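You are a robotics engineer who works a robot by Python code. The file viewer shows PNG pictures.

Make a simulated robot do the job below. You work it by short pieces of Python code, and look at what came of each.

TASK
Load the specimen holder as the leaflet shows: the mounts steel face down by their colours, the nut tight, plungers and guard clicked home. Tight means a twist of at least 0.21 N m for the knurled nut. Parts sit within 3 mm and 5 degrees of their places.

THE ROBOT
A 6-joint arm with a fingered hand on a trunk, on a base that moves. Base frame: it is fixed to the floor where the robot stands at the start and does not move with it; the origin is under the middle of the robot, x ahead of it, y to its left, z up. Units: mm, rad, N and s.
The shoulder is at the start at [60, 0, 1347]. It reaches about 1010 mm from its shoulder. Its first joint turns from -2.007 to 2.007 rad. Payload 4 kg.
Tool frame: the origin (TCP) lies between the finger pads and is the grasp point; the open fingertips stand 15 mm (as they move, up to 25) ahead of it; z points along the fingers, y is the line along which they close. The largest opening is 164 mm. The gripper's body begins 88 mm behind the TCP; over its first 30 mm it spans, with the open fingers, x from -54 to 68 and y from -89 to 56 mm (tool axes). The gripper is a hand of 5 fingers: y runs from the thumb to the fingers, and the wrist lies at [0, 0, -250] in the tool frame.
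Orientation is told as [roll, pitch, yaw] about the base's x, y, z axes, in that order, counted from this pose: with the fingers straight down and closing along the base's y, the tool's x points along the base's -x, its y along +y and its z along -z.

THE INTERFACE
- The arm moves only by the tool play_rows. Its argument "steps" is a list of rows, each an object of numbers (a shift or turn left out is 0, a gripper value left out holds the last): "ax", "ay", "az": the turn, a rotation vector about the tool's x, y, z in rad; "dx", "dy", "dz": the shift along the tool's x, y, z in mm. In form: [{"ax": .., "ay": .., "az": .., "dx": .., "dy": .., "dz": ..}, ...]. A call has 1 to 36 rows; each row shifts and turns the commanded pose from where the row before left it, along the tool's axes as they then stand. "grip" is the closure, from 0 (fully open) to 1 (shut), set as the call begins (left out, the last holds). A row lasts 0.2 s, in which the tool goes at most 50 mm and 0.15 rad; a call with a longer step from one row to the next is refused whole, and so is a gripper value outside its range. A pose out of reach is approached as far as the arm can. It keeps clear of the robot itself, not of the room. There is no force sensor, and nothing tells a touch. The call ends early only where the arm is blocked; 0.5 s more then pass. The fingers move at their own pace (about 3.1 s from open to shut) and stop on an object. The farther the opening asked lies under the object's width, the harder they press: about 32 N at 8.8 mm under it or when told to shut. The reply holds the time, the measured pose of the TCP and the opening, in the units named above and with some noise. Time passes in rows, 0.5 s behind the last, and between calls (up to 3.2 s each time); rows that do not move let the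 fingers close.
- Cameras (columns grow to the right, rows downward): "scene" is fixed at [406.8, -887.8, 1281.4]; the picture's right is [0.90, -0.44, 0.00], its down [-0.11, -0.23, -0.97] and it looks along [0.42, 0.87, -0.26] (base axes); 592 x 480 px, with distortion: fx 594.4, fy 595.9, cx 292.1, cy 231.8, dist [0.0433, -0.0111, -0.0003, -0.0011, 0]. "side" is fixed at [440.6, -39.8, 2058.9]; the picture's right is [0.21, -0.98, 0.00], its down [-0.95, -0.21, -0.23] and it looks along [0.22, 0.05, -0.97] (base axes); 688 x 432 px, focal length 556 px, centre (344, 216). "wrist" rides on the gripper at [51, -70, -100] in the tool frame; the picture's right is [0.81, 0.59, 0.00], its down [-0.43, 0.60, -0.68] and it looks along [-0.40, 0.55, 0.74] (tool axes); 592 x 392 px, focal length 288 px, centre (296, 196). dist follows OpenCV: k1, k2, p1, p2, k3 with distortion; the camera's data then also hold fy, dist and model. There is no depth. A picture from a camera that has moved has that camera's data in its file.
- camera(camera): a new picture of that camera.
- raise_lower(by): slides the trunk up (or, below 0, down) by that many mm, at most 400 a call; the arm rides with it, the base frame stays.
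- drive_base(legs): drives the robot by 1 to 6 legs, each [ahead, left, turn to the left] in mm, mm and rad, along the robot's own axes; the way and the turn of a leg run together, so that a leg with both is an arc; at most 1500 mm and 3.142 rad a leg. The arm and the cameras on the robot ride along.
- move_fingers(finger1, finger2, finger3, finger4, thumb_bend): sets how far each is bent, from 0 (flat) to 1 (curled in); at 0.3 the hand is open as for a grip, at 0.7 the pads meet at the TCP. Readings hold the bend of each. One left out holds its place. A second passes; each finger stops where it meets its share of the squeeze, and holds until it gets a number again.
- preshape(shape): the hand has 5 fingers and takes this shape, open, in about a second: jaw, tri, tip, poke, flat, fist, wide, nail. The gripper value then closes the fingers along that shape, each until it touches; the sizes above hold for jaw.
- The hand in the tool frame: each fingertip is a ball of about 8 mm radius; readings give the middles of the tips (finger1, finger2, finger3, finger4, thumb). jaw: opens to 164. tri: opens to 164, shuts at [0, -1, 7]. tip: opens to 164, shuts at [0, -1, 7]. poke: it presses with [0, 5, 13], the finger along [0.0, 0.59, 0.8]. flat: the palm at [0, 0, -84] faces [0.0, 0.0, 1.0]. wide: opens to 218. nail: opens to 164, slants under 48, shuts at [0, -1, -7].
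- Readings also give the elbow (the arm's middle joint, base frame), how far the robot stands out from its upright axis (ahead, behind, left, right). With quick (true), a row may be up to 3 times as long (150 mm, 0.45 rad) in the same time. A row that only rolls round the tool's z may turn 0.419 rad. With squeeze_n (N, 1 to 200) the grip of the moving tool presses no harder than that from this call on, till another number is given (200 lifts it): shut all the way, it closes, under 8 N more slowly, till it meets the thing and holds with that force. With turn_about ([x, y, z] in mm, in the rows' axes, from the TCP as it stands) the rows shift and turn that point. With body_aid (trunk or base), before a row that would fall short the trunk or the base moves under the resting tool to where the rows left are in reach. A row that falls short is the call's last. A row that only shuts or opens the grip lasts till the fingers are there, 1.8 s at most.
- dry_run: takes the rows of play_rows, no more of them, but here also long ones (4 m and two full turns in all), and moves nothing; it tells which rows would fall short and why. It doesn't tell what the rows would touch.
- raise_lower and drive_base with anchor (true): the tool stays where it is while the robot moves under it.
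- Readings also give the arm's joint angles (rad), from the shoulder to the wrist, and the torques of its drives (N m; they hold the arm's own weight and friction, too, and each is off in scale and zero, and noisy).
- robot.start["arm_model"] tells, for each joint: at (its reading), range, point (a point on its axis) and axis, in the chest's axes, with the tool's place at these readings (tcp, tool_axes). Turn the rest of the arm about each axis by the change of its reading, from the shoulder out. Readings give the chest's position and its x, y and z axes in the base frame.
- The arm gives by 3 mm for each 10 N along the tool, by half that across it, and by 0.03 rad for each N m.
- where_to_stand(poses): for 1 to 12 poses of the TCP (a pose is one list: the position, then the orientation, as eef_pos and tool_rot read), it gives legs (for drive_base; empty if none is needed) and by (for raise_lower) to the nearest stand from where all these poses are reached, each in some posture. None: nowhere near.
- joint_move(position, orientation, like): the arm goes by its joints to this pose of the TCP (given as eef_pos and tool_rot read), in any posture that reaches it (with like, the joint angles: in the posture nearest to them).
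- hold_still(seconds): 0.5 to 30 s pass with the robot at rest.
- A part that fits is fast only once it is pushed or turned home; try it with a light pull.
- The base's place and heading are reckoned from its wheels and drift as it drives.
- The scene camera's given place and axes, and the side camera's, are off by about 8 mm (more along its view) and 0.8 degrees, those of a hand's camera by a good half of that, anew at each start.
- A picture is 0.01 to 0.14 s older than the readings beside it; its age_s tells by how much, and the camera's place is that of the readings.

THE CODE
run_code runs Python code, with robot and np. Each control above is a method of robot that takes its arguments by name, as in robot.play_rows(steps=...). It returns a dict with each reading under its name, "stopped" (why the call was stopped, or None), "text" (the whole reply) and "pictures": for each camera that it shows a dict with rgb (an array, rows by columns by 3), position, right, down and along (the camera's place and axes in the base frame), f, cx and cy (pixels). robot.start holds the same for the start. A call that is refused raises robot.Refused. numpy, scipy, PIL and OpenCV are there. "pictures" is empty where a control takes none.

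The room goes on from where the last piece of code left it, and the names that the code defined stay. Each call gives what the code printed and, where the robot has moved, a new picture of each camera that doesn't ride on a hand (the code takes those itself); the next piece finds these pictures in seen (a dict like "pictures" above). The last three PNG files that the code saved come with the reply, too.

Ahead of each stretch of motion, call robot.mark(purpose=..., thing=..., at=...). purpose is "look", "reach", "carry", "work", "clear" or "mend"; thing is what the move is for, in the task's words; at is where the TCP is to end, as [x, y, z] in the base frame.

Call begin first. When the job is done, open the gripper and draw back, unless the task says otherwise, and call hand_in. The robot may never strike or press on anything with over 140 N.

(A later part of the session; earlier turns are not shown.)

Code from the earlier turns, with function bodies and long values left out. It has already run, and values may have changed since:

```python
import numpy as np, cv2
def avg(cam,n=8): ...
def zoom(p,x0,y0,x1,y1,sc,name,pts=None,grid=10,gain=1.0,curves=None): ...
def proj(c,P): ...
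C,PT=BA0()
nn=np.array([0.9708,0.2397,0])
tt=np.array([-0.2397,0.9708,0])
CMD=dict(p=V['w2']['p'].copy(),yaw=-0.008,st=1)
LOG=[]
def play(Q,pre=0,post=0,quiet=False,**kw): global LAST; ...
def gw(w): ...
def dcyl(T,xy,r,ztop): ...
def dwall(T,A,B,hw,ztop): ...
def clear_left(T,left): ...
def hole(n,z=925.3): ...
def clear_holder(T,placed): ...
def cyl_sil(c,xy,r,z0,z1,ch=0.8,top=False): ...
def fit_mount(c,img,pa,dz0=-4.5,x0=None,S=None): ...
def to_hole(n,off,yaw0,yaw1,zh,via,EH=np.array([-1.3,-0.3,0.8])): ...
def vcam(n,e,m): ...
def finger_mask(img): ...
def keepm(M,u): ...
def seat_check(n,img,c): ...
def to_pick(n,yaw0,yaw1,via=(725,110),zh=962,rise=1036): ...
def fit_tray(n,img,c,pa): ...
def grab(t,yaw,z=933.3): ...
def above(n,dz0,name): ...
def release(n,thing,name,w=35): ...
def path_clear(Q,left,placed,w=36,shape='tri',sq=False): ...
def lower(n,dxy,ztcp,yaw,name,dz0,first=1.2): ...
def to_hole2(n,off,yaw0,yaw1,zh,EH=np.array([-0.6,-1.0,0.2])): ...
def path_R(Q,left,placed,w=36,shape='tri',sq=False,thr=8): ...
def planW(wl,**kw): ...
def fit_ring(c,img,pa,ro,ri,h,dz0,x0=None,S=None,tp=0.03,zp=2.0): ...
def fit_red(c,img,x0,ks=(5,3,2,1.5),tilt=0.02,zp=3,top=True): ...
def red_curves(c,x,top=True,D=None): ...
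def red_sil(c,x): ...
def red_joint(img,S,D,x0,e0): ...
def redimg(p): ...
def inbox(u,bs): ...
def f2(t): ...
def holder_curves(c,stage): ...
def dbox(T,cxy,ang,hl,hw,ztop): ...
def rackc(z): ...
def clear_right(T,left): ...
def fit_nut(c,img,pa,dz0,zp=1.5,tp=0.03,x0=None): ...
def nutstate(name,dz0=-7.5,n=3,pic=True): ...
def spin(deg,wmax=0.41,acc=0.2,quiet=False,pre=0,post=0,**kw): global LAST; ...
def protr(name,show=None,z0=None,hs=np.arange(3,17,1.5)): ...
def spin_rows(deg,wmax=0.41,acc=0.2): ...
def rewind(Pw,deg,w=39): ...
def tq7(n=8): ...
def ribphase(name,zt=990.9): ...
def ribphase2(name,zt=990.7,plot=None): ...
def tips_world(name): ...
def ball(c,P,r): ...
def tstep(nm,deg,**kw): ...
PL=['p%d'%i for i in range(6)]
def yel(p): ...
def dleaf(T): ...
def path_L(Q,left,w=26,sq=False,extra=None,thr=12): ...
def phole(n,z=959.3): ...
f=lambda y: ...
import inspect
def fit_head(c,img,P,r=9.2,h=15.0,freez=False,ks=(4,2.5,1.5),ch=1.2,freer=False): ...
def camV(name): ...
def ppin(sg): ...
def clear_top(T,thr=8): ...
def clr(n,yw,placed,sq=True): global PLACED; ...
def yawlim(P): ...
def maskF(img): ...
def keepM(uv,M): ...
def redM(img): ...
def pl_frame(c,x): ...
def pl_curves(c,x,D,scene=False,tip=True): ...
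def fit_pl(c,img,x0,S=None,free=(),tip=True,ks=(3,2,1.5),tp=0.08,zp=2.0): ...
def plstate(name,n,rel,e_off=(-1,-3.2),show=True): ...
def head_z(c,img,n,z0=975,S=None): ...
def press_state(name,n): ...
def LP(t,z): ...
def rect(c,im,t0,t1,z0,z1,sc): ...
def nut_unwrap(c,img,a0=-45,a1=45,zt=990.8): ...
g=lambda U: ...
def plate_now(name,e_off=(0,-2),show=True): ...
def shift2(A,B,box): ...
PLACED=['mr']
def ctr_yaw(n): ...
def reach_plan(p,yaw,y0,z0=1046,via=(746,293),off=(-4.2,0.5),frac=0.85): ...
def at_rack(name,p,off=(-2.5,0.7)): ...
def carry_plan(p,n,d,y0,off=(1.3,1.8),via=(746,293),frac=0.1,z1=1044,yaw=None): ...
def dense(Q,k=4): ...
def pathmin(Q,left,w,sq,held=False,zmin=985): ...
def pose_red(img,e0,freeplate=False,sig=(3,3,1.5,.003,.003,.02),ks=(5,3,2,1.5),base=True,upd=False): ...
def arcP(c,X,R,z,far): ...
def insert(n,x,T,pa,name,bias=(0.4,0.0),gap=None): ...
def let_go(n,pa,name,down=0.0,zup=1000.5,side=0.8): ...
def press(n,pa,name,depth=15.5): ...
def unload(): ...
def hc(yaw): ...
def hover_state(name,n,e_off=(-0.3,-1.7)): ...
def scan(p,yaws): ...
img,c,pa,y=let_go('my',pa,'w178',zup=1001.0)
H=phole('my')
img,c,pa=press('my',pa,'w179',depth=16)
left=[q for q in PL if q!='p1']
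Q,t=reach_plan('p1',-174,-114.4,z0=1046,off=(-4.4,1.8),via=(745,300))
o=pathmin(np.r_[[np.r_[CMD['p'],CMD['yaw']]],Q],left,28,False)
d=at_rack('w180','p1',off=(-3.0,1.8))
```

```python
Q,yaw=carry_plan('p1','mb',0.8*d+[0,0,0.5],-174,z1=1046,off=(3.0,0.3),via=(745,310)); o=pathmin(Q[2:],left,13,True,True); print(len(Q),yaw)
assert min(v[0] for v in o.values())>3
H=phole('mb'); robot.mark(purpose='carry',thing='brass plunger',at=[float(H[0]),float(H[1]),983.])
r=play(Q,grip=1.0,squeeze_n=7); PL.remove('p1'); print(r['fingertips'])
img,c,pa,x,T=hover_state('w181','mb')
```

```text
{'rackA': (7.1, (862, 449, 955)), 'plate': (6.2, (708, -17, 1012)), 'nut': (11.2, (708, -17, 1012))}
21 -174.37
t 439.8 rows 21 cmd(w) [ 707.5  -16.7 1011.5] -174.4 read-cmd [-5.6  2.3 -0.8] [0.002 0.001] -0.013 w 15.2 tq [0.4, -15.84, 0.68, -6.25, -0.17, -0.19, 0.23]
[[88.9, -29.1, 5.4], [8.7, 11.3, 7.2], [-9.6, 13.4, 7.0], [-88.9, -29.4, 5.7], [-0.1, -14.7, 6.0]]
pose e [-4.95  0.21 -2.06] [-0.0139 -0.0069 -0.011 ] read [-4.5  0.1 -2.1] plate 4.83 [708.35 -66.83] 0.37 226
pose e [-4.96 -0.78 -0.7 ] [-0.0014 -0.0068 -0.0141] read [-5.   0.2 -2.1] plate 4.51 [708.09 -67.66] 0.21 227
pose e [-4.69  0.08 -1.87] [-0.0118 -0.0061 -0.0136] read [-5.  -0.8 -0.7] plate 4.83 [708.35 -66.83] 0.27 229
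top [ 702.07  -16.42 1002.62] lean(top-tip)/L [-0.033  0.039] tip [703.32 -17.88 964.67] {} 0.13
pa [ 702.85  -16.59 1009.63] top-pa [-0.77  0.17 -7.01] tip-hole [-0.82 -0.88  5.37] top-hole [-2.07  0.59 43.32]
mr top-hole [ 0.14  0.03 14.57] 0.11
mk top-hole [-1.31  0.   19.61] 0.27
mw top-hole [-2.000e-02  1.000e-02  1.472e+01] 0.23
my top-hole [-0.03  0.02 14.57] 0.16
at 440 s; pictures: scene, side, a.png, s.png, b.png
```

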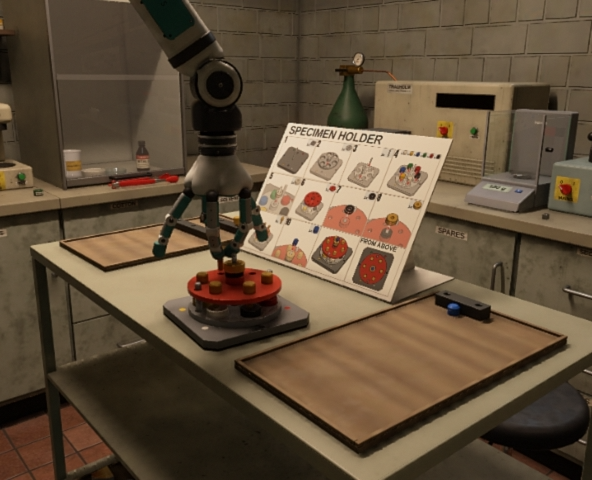

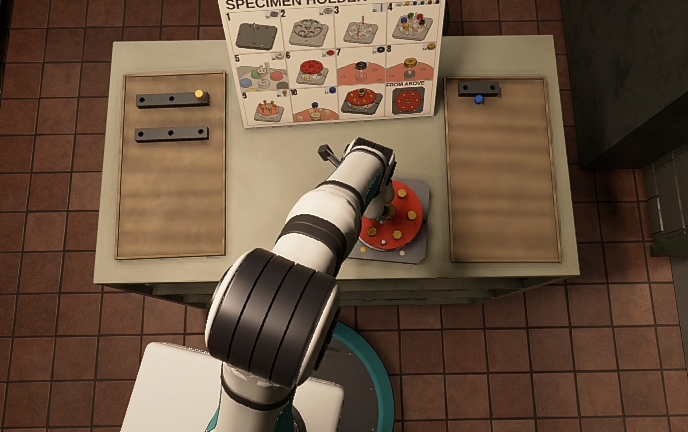

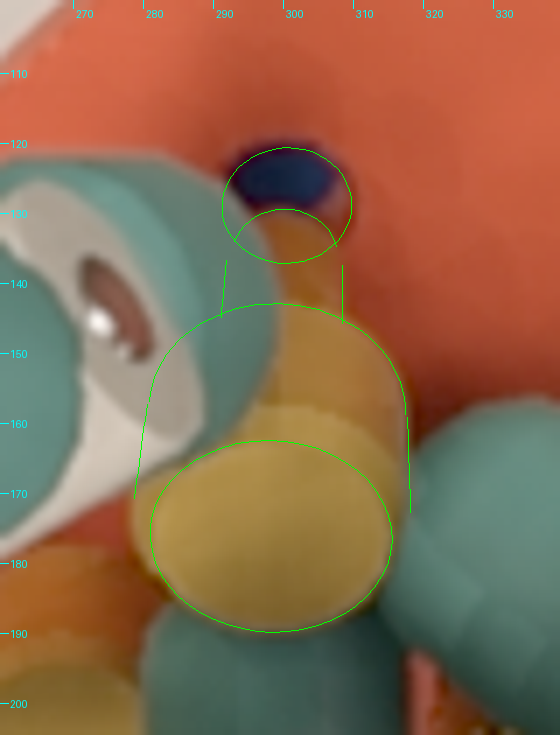

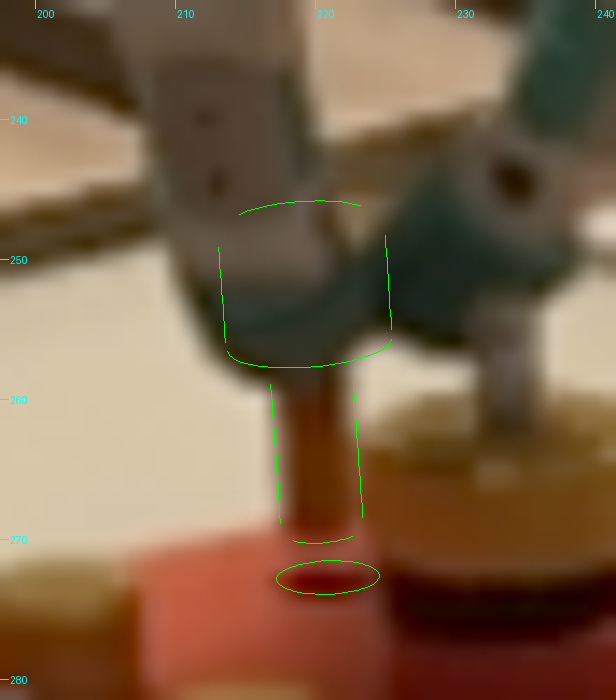

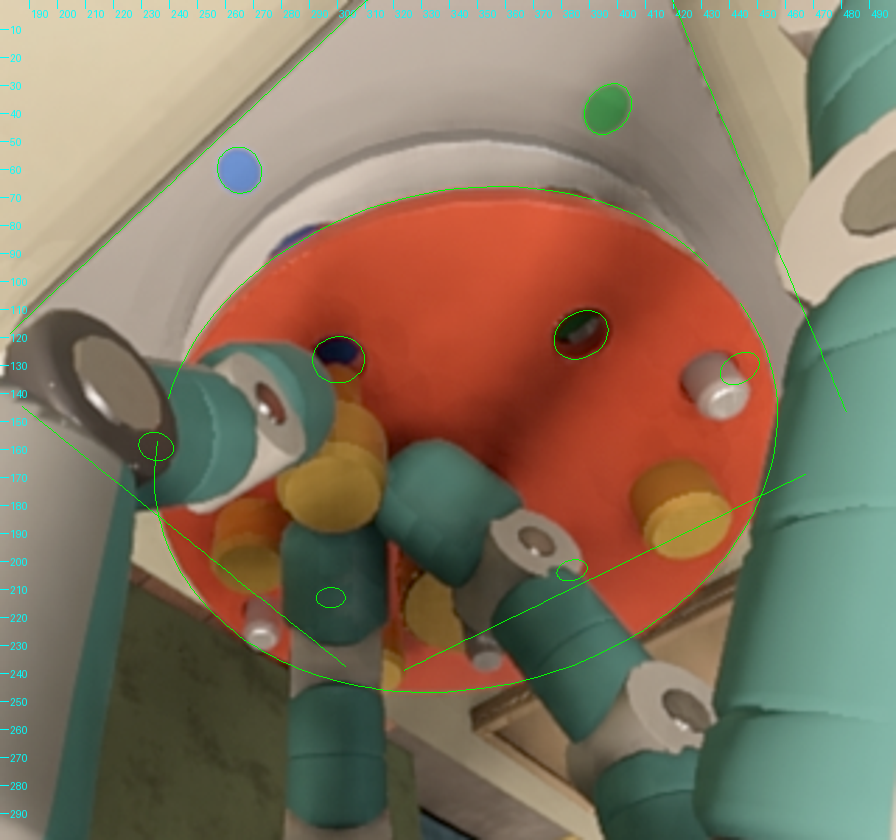

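```python
H=phole('mb'); T=H+[-1.0,-1.1,5.2]; x=np.r_[H+[-1.4,-0.3,43.2],0,0]
img,c,pa,x=insert('mb',x,T,pa,'w182',bias=(0.0,0.0))
```

```text
t 441.6 rows 7 cmd(w) [708.7 -16.  984.8] -174.4 read-cmd [-6.   2.3  0.2] [0.002 0.001] -0.013 w 15.1 tq [0.26, -17.0, 0.57, -5.46, 0.05, -0.28, 0.17]
pose e [-3.27 -0.43 -0.35] [-0.0048 -0.001  -0.0185] read [-4.9  0.3 -1.1] plate 4.83 [708.35 -66.83] 0.16 174
top [705.21 -16.4  977.51] lean(top-tip)/L [0.006 0.019] tip [704.97 -17.13 939.52] {} 0.09
pa-hole [ 1.33  0.61 25.12] top-pa [-0.26 -0.01 -6.91] top-hole [ 1.07  0.6  18.21]
at 442 s; pictures: scene, side, a.png, s.png
```

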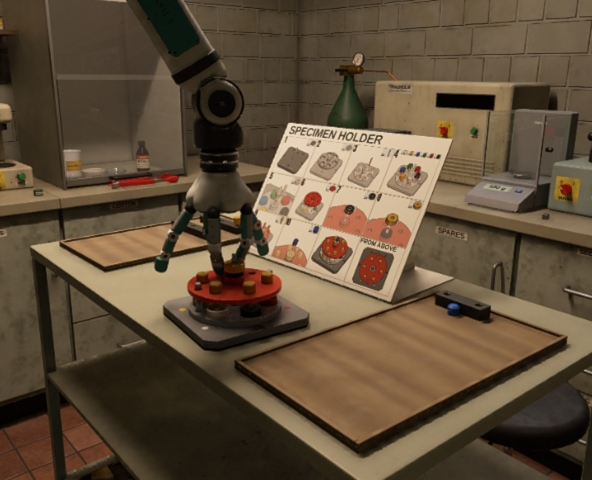

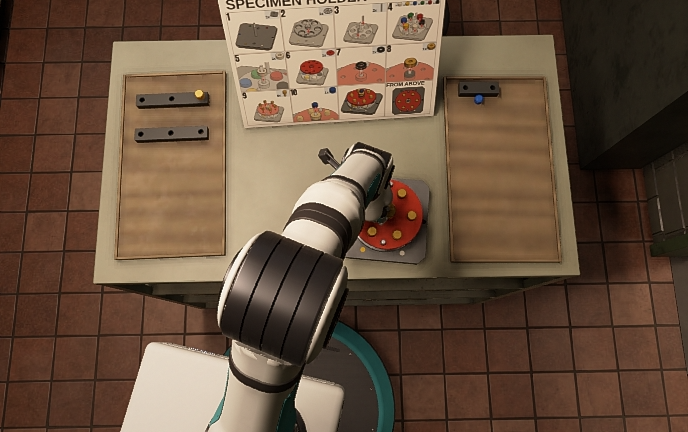

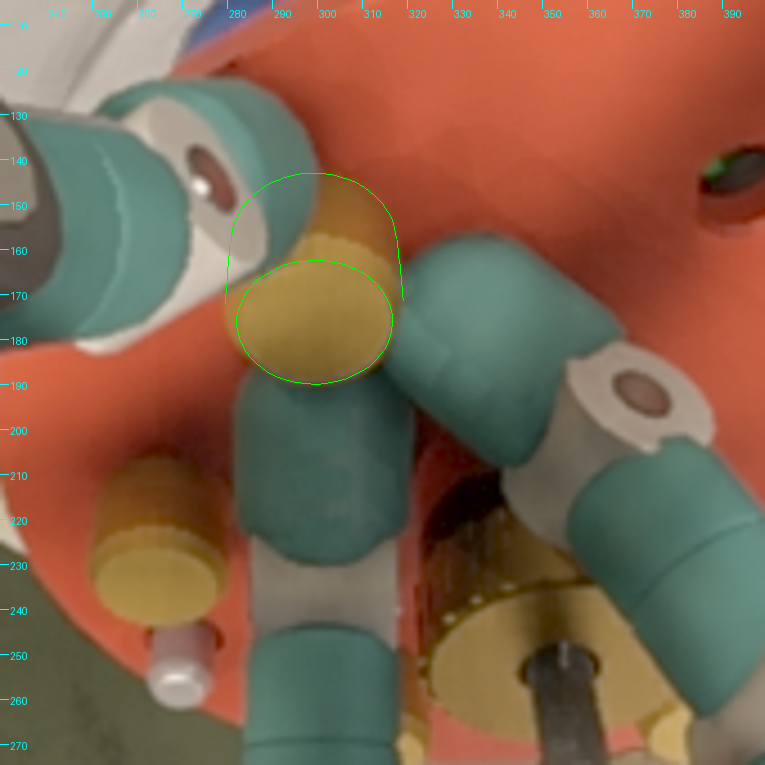

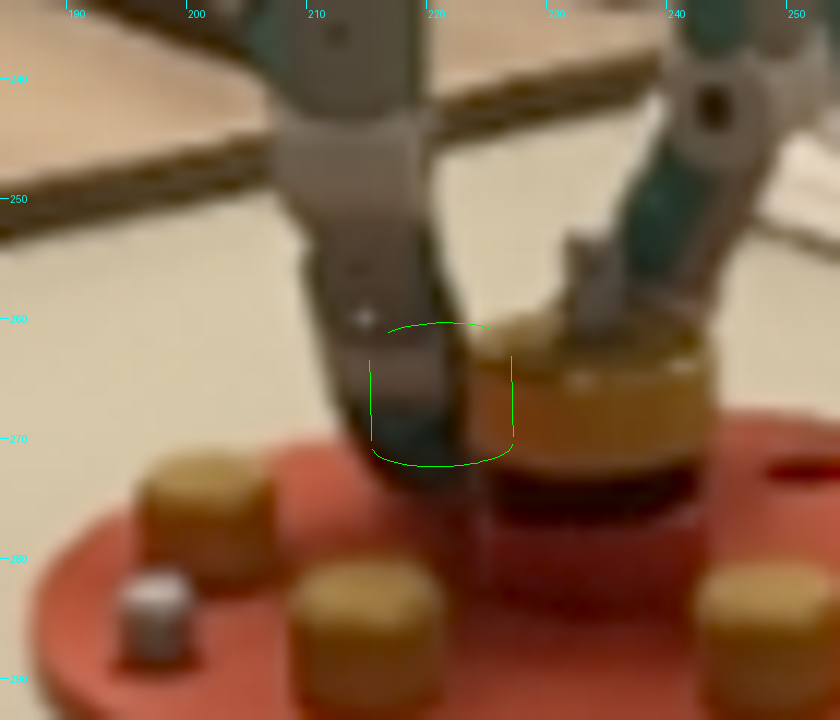

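```python
img,c,pa,y=let_go('mb',pa,'w183',zup=1001.0)
H=phole('mb'); assert abs(y[2]-H[2]-14.9)<1.6 and np.linalg.norm((pa-H)[:2])<4
img,c,pa=press('mb',pa,'w184',depth=16)
```

```text
t 443.9 rows 5 cmd(w) [ 707.8  -16.4 1001.3] -174.4 read-cmd [-6.   1.   0.2] [0.002 0.001] -0.013 w 23.4 tq [0.37, -15.49, 0.57, -6.01, -0.07, -0.1, 0.22]
pose e [-3.43 -0.96  0.6 ] [-0.0027 -0.     -0.0185] read [-4.6 -1.2 -1.1] plate 4.83 [708.35 -66.83] 0.18 245
mb top-hole [ 9.000e-02 -1.000e-02  1.489e+01] 0.15
pa-hole [ 0.27 -0.4  42.64]
mr top-hole [3.200e-01 1.000e-02 1.472e+01] 0.13
mk top-hole [ 0.65 -0.   14.8 ] 0.17
mw top-hole [ 3.300e-01 -1.000e-02  1.495e+01] 0.14
my top-hole [ 0.25 -0.02 15.08] 0.11
t 446.6 rows 7 cmd(w) [707.8 -16.1 980.8] -174.4 read-cmd [-4.8  0.6 13.9] [0.01  0.006] -0.012 w 0.0 tq [-1.31, -1.15, 0.43, 1.05, 0.42, -0.8, 0.2]
[[103.8, -34.0, -2.9], [6.2, 4.5, 7.6], [-5.7, 3.1, 9.4], [-101.4, -32.9, -0.7], [-0.2, -3.5, 5.7]]
pose e [-2.57 -2.03 13.69] [-0.0072 -0.0064 -0.0179] read [-3.4 -1.6 12.6] plate 4.83 [708.35 -66.83] 0.17 188
pa-hole [ 1.06 -1.14 35.2 ]
at 447 s; pictures: scene, side, a.png, s.png
```

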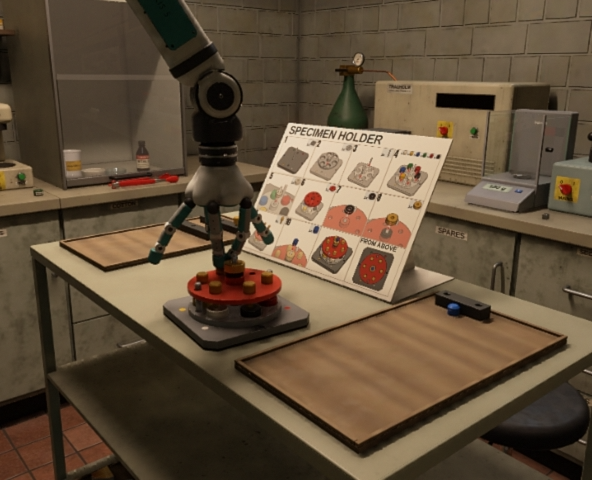

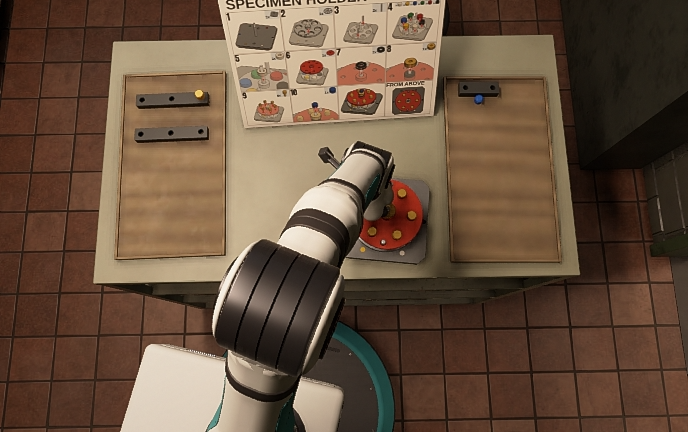

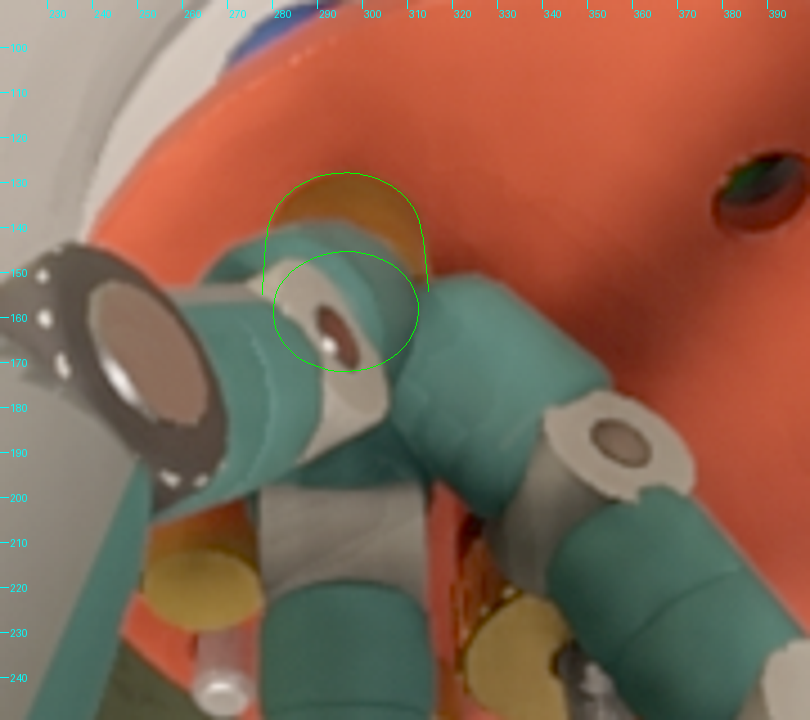

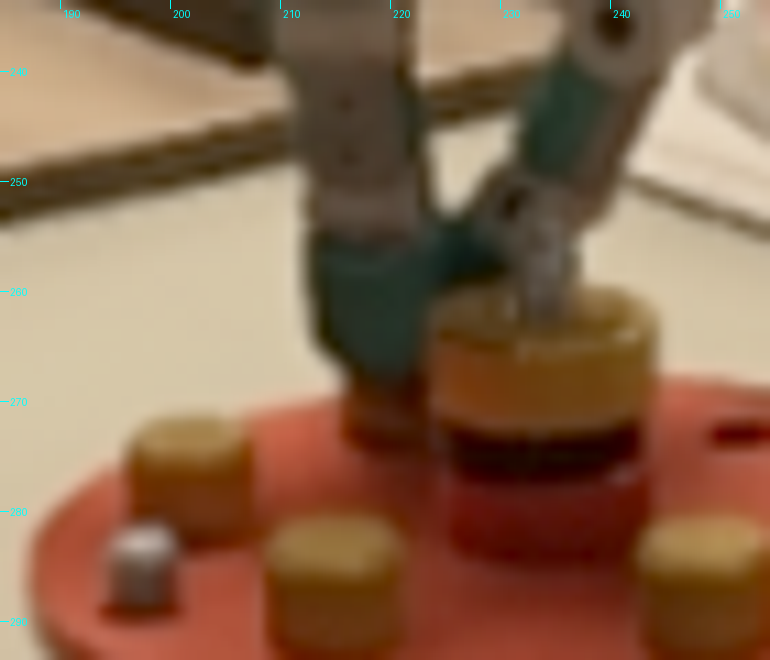

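```python
PLACED.append('mb'); r=unload()
scan('p2',range(-215,-165,10))
left=[]
for yw,via in [(-195,(760,320)),(-190,(750,340)),(-185,(760,345)),(-180,(755,340))]:
    Q,t=reach_plan('p2',yw,-174.4,z0=1046,off=(-4.2,2.0),via=via); print(yw,via,len(Q)); o=pathmin(np.r_[[np.r_[CMD['p'],CMD['yaw']]],Q],left,28,False)
```

```text
p2 -215 6.5 rackA leaf 15.0 15.0
p2 -205 5.5 rackA leaf 28.0 29.0
p2 -195 5.2 rackA leaf 28.0 28.0
p2 -185 5.2 rackA leaf 29.0 29.0
p2 -175 5.2 rackA leaf 33.0 33.0
-195 (760, 320) 18
{'mb': (9.1, (708, -16, 1002)), 'post': (12.1, (708, -16, 1002)), 'nut': (3.0, (708, -16, 1002)), 'leaf': (26.4, (763, 296, 1038)), 'rackA': (6.8, (880, 386, 955))}
-190 (750, 340) 18
{'mb': (9.1, (708, -16, 1002)), 'post': (12.1, (708, -16, 1002)), 'nut': (3.0, (708, -16, 1002)), 'rackA': (6.8, (880, 386, 955))}
-185 (760, 345) 18
{'mb': (9.1, (708, -16, 1002)), 'post': (12.1, (708, -16, 1002)), 'nut': (3.0, (708, -16, 1002)), 'rackA': (6.8, (880, 386, 955))}
-180 (755, 340) 18
{'mb': (9.1, (708, -16, 1002)), 'post': (12.1, (708, -16, 1002)), 'nut': (3.0, (708, -16, 1002)), 'rackA': (6.8, (880, 386, 955))}
at 448 s; pictures: scene, side
```

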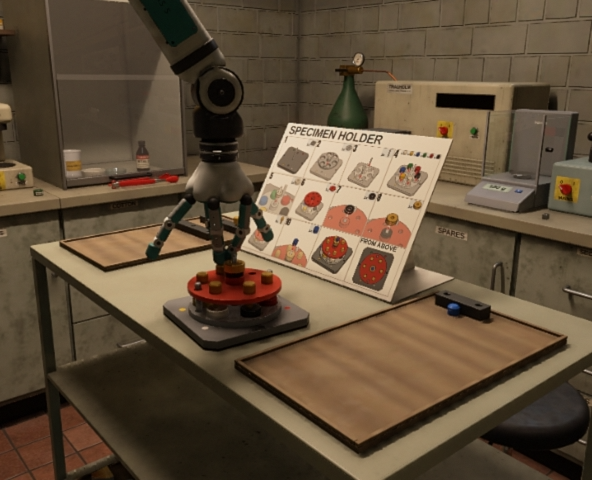

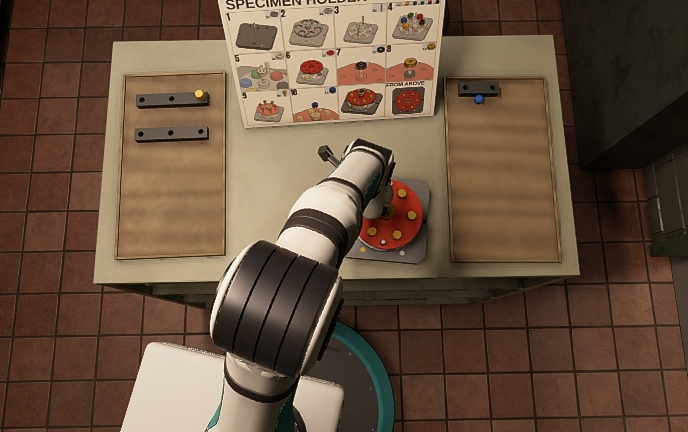

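```python
Q,t=reach_plan('p2',-190,-174.4,z0=1046,off=(-3.8,2.0),via=(750,340))
robot.mark(purpose='reach',thing='brass plunger',at=[float(t[0]),float(t[1]),953.])
r=play(Q,grip=gw(29))
d=at_rack('w185','p2',off=(-1.6,2.0))
```

```text
t 453.0 rows 18 cmd(w) [880.3 386.1 954.6] -190.0 read-cmd [ 0.2  1.5 -1.4] [0.004 0.003] -0.006 w 28.5 tq [0.24, -27.61, 0.47, -7.9, -0.07, -0.18, 0.17]
[882.56 386.57 945.1    9.54] 0.11 pa [881.94 387.14 951.91] rel [ 0.61 -0.57 -6.81] needed shift [ 1.01 -0.64  0.89]
at 453 s; pictures: scene, side, a.png
```

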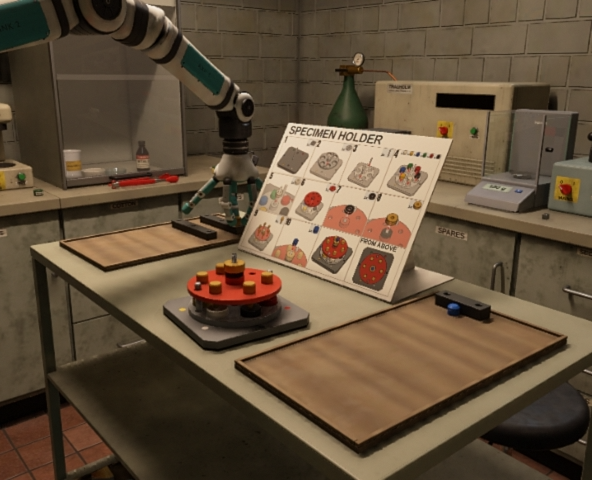

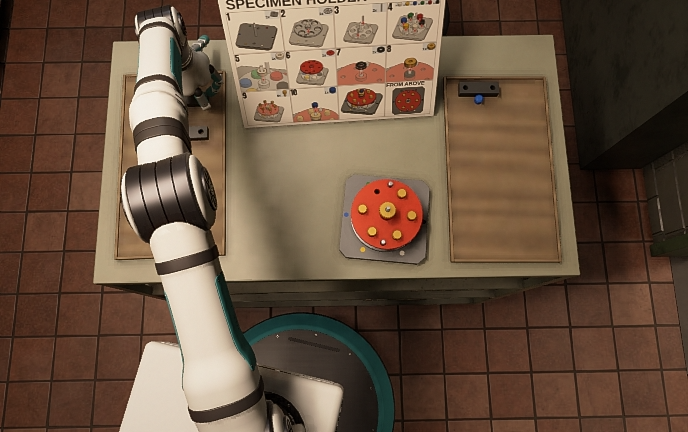

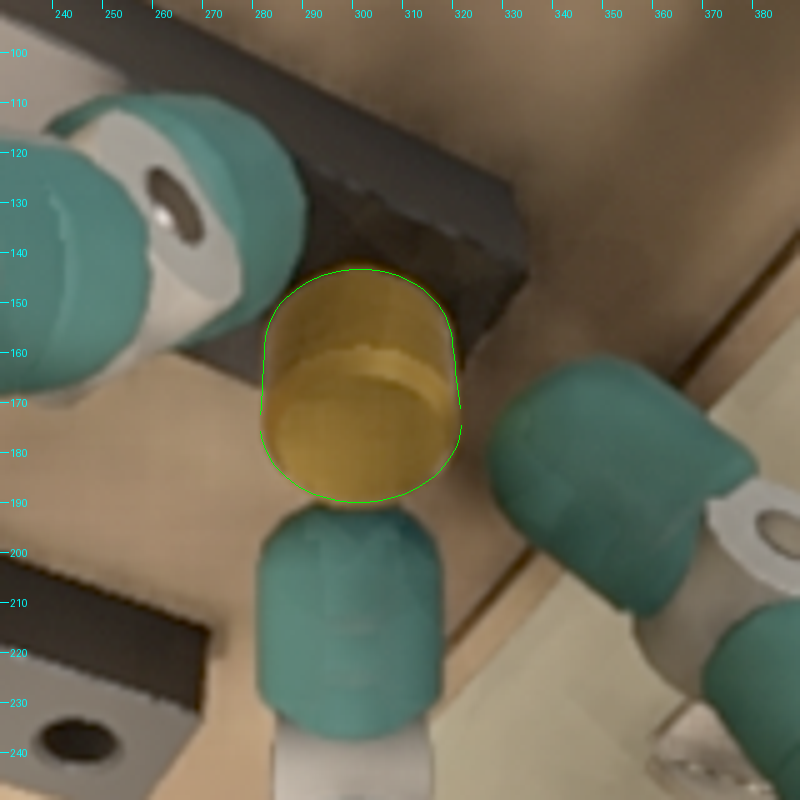

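```python
Q,yaw=carry_plan('p2','mg',0.8*d+[0,0,0.2],-190,z1=1046,off=(3.6,0.8),via=(745,345),frac=0.0); o=pathmin(Q[2:],left,13,True,True); print(len(Q),yaw)
assert min(v[0] for v in o.values())>3 and o.get('leaf',(99,))[0]>22
H=phole('mg'); robot.mark(purpose='carry',thing='brass plunger',at=[float(H[0]),float(H[1]),983.])
r=play(Q,grip=1.0,squeeze_n=7); PL.remove('p2'); print(r['fingertips'])
img,c,pa,x,T=hover_state('w186','mg',e_off=(1,-2))
```

```text
{'rackA': (7.7, (881, 386, 956)), 'plate': (6.2, (753, -38, 1012))}
21 -234.37
t 458.2 rows 21 cmd(w) [ 753.2  -37.8 1011.5] -234.4 read-cmd [-4.3  1.5 -1.2] [0.007 0.001] -0.01 w 14.2 tq [0.02, -18.34, 0.57, -6.42, -0.16, -0.2, 0.21]
[[96.1, -31.4, 1.6], [8.9, 13.1, 5.8], [-9.1, 11.8, 7.0], [-88.9, -29.1, 4.8], [1.1, -15.1, 6.8]]
pose e [-2.8  -0.54 -1.13] [-0.0079  0.0047 -0.0154] read [-1.9 -1.  -2.5] plate 4.83 [708.35 -66.83] 0.26 265
pose e [-3.21 -0.41 -0.75] [-0.0079 -0.0006 -0.0147] read [-2.8 -0.5 -1.1] plate 5.19 [708.06 -66.84] 0.23 271
pose e [-2.83 -0.55 -1.05] [-0.0077  0.0041 -0.0152] read [-3.2 -0.4 -0.7] plate 4.83 [708.35 -66.83] 0.25 272
top [ 751.1   -38.82 1003.02] lean(top-tip)/L [-0.014  0.006] tip [751.62 -39.06 965.03] {} 0.15
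pa [ 750.39  -38.35 1010.45] top-pa [ 0.71 -0.47 -7.43] tip-hole [ 2.23 -0.79  5.73] top-hole [ 1.71 -0.54 43.72]
mr top-hole [ 5.000e-02 -1.000e-02  1.511e+01] 0.14
mk top-hole [1.000e-02 3.000e-02 1.515e+01] 0.11
mw top-hole [ 0.000e+00 -1.000e-02  1.627e+01] 0.5
my top-hole [-1.00e-02  5.00e-02  1.51e+01] 0.24
mb top-hole [1.00e-02 2.80e-01 1.51e+01] 0.17
at 458 s; pictures: scene, side, a.png, s.png, b.png
```

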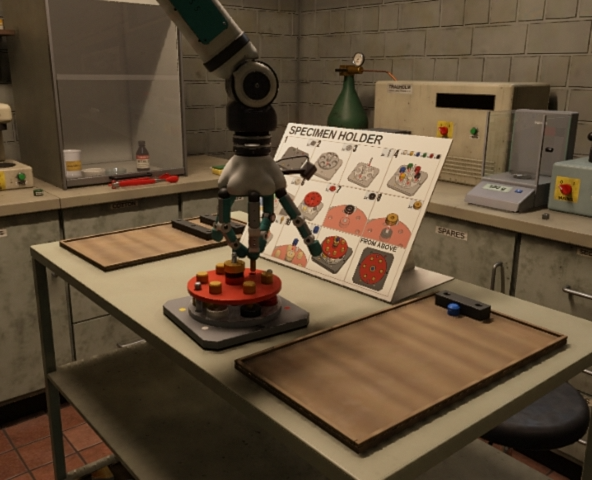

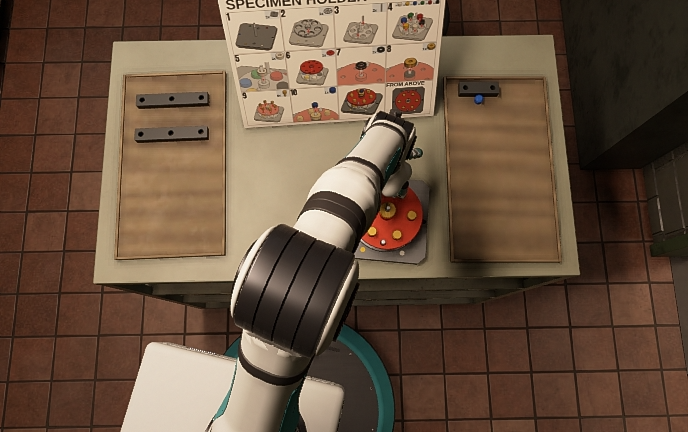

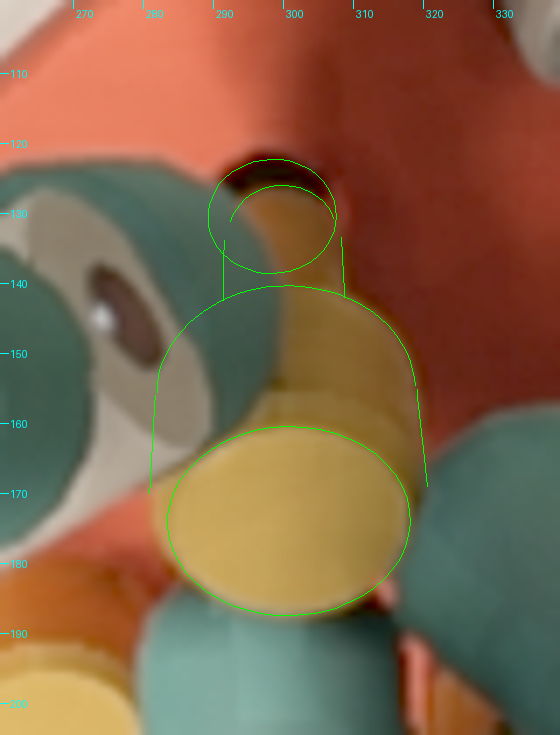

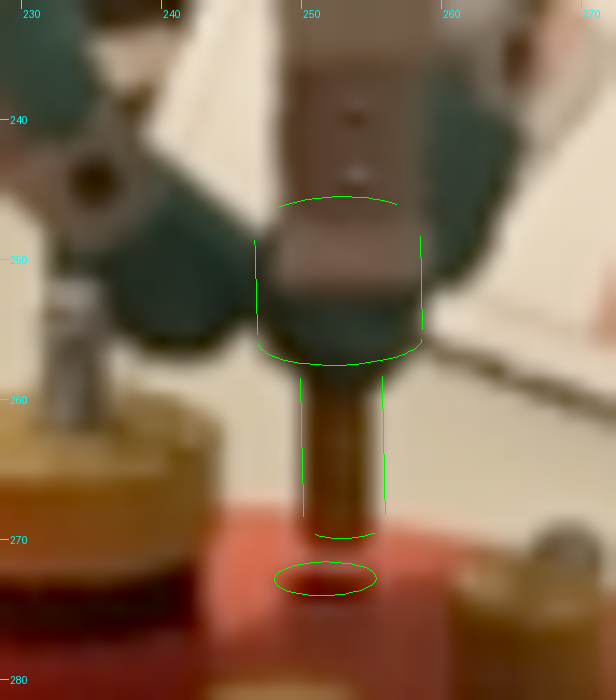

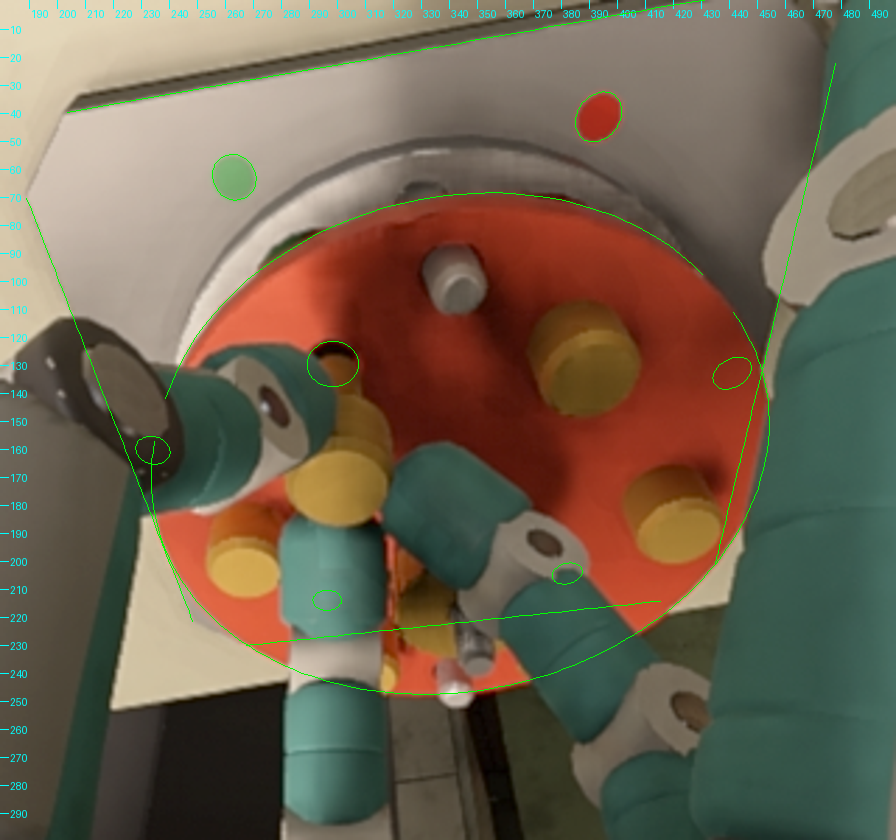

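```python
H=phole('mg'); T=H+[1.7,-0.8,5.0]; x=np.r_[H+[1.2,-0.5,43.0],0,0]
img,c,pa,x=insert('mg',x,T,pa,'w187',bias=(0.1,0.0))
```

```text
t 459.9 rows 7 cmd(w) [751.9 -37.1 984.8] -234.4 read-cmd [-3.9  1.1  0.6] [ 0.007 -0.001] -0.01 w 14.2 tq [0.39, -18.8, 0.55, -5.91, -0.09, -0.23, 0.18]
pose e [-2.54 -0.94  0.3 ] [-0.0017  0.0047 -0.0177] read [-2.8 -0.9 -0.7] plate 4.83 [708.35 -66.83] 0.22 215
top [749.43 -38.58 976.93] lean(top-tip)/L [-0.016 -0.005] tip [750.03 -38.4  938.93] {} 0.12
pa-hole [-0.06  0.18 25.8 ] top-pa [ 0.1  -0.49 -8.18] top-hole [ 0.04 -0.31 17.63]
at 460 s; pictures: scene, side, a.png, s.png
```

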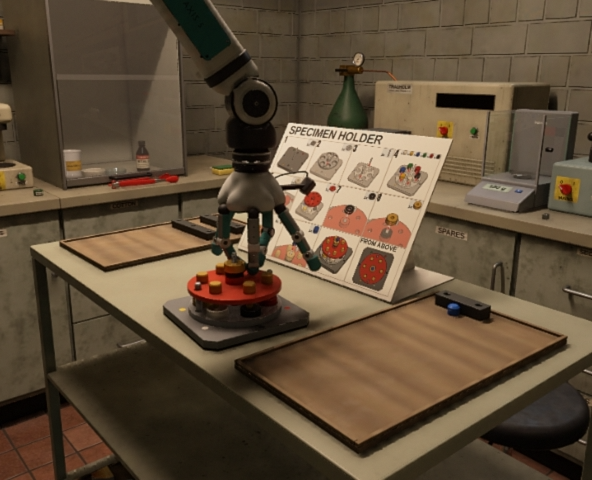

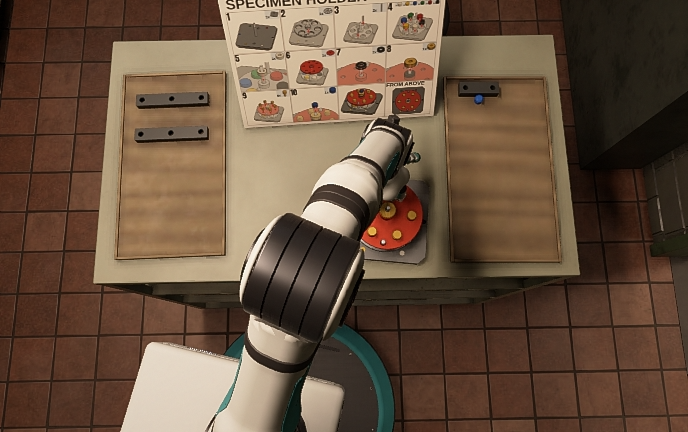

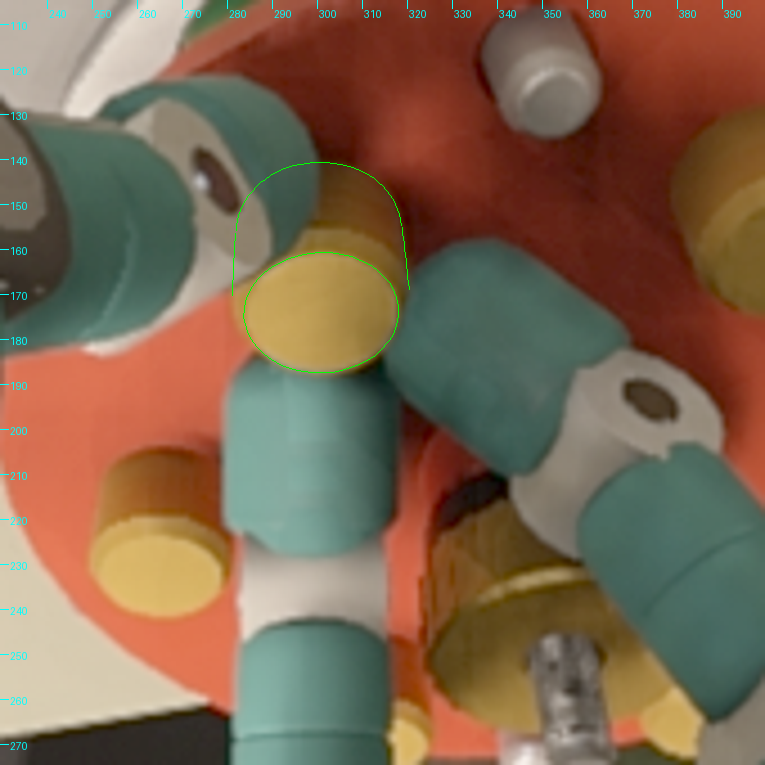

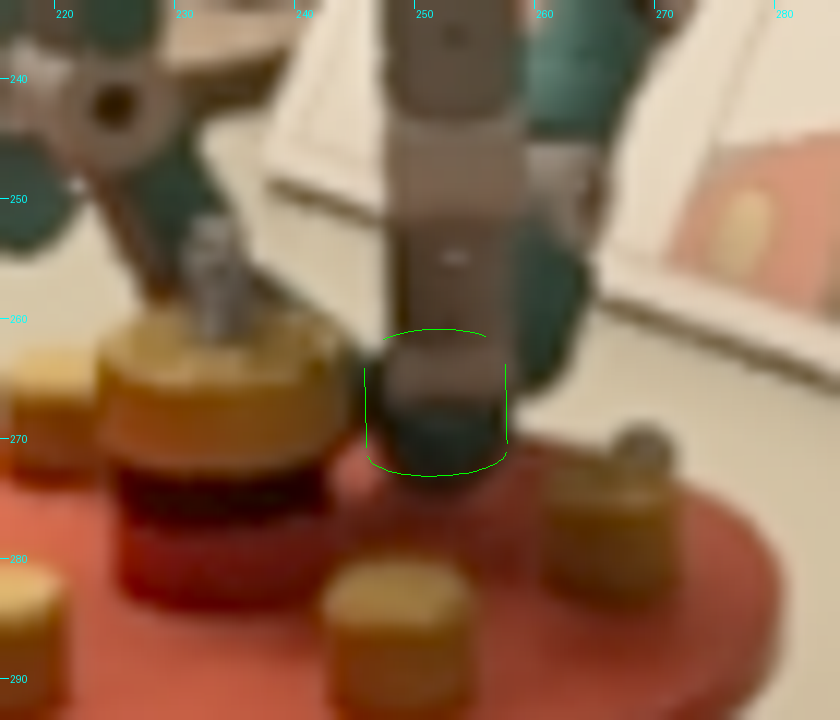

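```python
img,c,pa,y=let_go('mg',pa,'w188',zup=1001.0)
H=phole('mg'); assert abs(y[2]-H[2]-14.9)<1.6 and np.linalg.norm((pa-H)[:2])<4
img,c,pa=press('mg',pa,'w189',depth=16)
```

```text
t 462.1 rows 5 cmd(w) [ 752.   -37.4 1000.7] -234.4 read-cmd [-3.6  0.8  0.7] [0.006 0.001] -0.007 w 25.0 tq [0.37, -17.83, 0.49, -6.63, -0.06, -0.08, 0.19]
pose e [-2.63 -0.38  0.31] [-0.0066  0.0022 -0.0148] read [-2.2 -1.4 -0.6] plate 4.83 [708.35 -66.83] 0.22 270
mg top-hole [-1.000e-02 -2.600e-01  1.545e+01] 0.2
pa-hole [-1.00e-02  4.70e-01  4.17e+01]
mr top-hole [ 0.09 -0.   15.08] 0.12
mk top-hole [ 0.06 -0.   15.1 ] 0.15
mw top-hole [-0.000e+00  1.000e-02  1.511e+01] 0.11
my top-hole [ 0.    0.04 15.11] 0.19
mb top-hole [1.000e-02 1.600e-01 1.519e+01] 0.15
t 465.0 rows 7 cmd(w) [752.1 -37.9 981.1] -234.4 read-cmd [-2.5  1.1 16.4] [0.006 0.006] -0.01 w 0.2 tq [1.07, -0.12, 0.52, 1.73, -0.29, -1.03, 0.2]
[[89.0, -28.4, 5.9], [4.2, 1.0, 8.8], [-4.7, 0.8, 9.8], [-92.1, -29.8, 3.6], [0.1, -3.2, 3.9]]
pose e [-1.89 -1.28 15.67] [-0.0059  0.0003 -0.0182] read [-1.1 -1.1 15.1] plate 4.83 [708.35 -66.83] 0.23 230
pa-hole [ 0.83 -0.94 37.46]
at 465 s; pictures: scene, side, a.png, s.png
```

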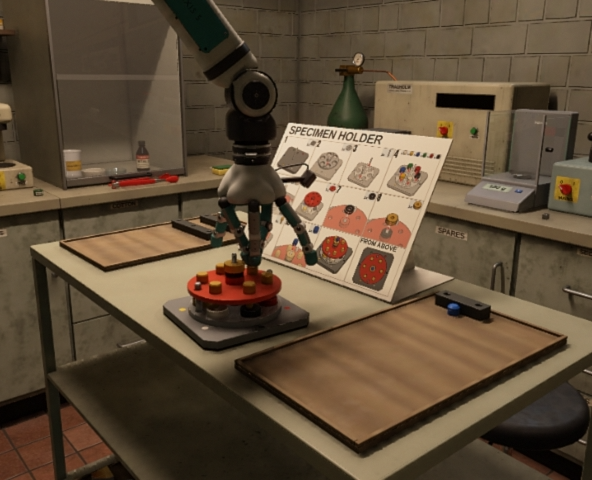

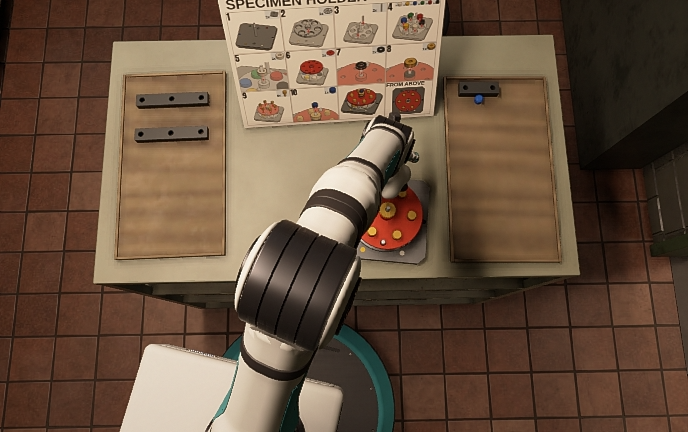

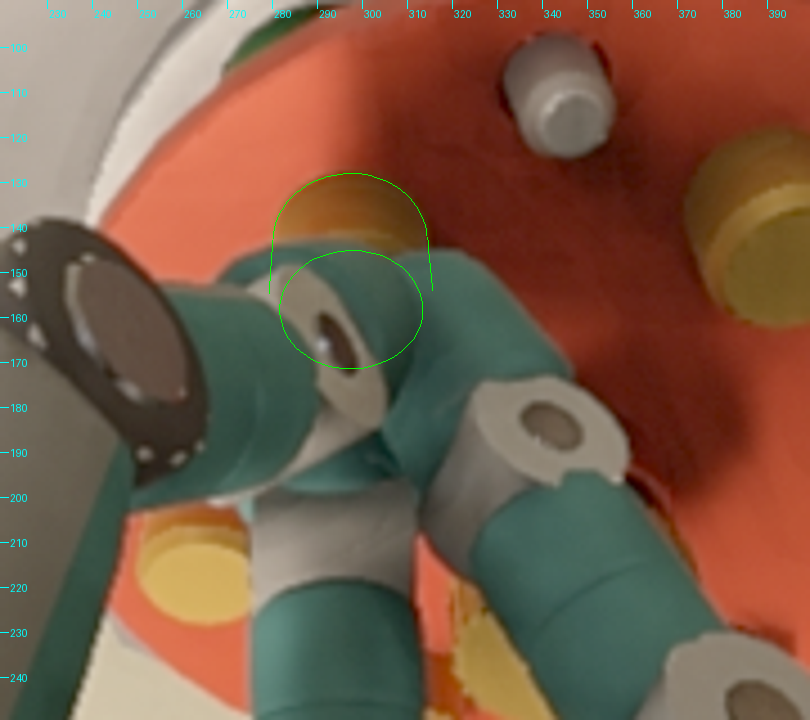

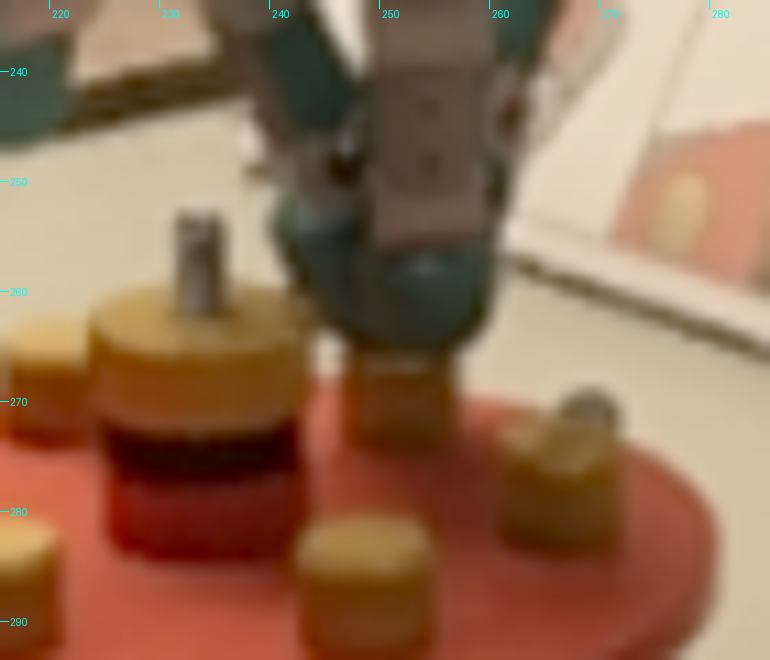

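```python
PLACED.append('mg')
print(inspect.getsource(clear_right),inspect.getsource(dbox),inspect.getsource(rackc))
seenst=set()
for p,yw,r in LOG:
    k=tuple(r['robot x, y, heading'])
    kk=(round(k[0]/5),round(k[1]/5))
    if kk not in seenst: seenst.add(kk); print(r['time_s'],k,round(float(np.dot(nn[:2],k[:2])),1),round(float(np.dot(tt[:2],k[:2])),1))
print({k:np.round(v,1) for k,v in PT.items()}); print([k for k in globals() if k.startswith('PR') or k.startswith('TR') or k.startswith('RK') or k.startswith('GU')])
S=avg('scene',24); D=avg('side',24)
u=proj(C['scene'],np.array([[1020.3,-214.5,915.]]))[0].astype(int); zoom(S,u[0]-30,u[1]-25,u[0]+45,u[1]+20,14,'a.png',gain=1.6)
u=proj(C['side'],np.array([[1020.3,-214.5,915.]]))[0].astype(int); zoom(D,u[0]-30,u[1]-25,u[0]+30,u[1]+15,16,'b.png',gain=1.6)
```

```text
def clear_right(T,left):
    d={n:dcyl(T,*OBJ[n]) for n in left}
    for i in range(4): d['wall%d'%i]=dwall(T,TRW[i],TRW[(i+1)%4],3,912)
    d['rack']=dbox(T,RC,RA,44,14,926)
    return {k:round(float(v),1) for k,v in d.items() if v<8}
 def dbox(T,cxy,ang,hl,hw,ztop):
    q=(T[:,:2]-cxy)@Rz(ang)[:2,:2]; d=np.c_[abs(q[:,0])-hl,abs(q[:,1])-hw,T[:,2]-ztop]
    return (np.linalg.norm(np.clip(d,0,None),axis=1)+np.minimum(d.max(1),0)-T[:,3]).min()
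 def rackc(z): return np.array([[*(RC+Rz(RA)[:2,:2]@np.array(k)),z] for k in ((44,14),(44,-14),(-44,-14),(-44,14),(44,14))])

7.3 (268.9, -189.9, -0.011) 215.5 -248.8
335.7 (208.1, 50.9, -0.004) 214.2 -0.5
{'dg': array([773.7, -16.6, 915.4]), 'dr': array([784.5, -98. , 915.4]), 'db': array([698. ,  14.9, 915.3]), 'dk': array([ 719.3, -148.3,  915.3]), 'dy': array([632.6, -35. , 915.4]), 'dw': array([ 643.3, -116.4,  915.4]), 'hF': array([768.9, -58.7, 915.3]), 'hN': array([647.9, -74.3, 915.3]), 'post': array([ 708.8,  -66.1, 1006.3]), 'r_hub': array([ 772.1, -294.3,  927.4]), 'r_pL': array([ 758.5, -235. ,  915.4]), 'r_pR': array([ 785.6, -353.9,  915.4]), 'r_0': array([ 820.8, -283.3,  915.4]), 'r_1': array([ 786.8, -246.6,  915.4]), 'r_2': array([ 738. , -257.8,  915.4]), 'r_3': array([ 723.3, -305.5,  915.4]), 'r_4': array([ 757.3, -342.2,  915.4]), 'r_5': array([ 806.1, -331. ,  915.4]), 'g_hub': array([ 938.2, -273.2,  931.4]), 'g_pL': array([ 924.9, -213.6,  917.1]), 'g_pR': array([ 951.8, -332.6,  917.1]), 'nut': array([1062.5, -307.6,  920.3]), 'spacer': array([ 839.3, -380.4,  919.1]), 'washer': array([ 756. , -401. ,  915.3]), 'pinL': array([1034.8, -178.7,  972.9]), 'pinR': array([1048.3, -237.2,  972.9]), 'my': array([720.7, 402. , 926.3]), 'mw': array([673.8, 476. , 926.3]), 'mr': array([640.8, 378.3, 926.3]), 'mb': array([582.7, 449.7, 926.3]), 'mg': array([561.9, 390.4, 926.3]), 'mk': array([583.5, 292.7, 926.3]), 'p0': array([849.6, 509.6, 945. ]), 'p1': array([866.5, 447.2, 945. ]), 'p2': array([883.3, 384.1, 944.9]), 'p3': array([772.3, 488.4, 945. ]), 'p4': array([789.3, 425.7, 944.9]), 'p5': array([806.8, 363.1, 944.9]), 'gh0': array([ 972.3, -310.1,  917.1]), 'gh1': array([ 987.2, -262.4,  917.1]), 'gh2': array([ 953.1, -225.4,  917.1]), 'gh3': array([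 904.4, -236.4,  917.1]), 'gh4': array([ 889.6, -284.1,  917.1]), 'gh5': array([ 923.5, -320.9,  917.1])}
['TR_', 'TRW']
at 465 s; pictures: a.png, b.png
```

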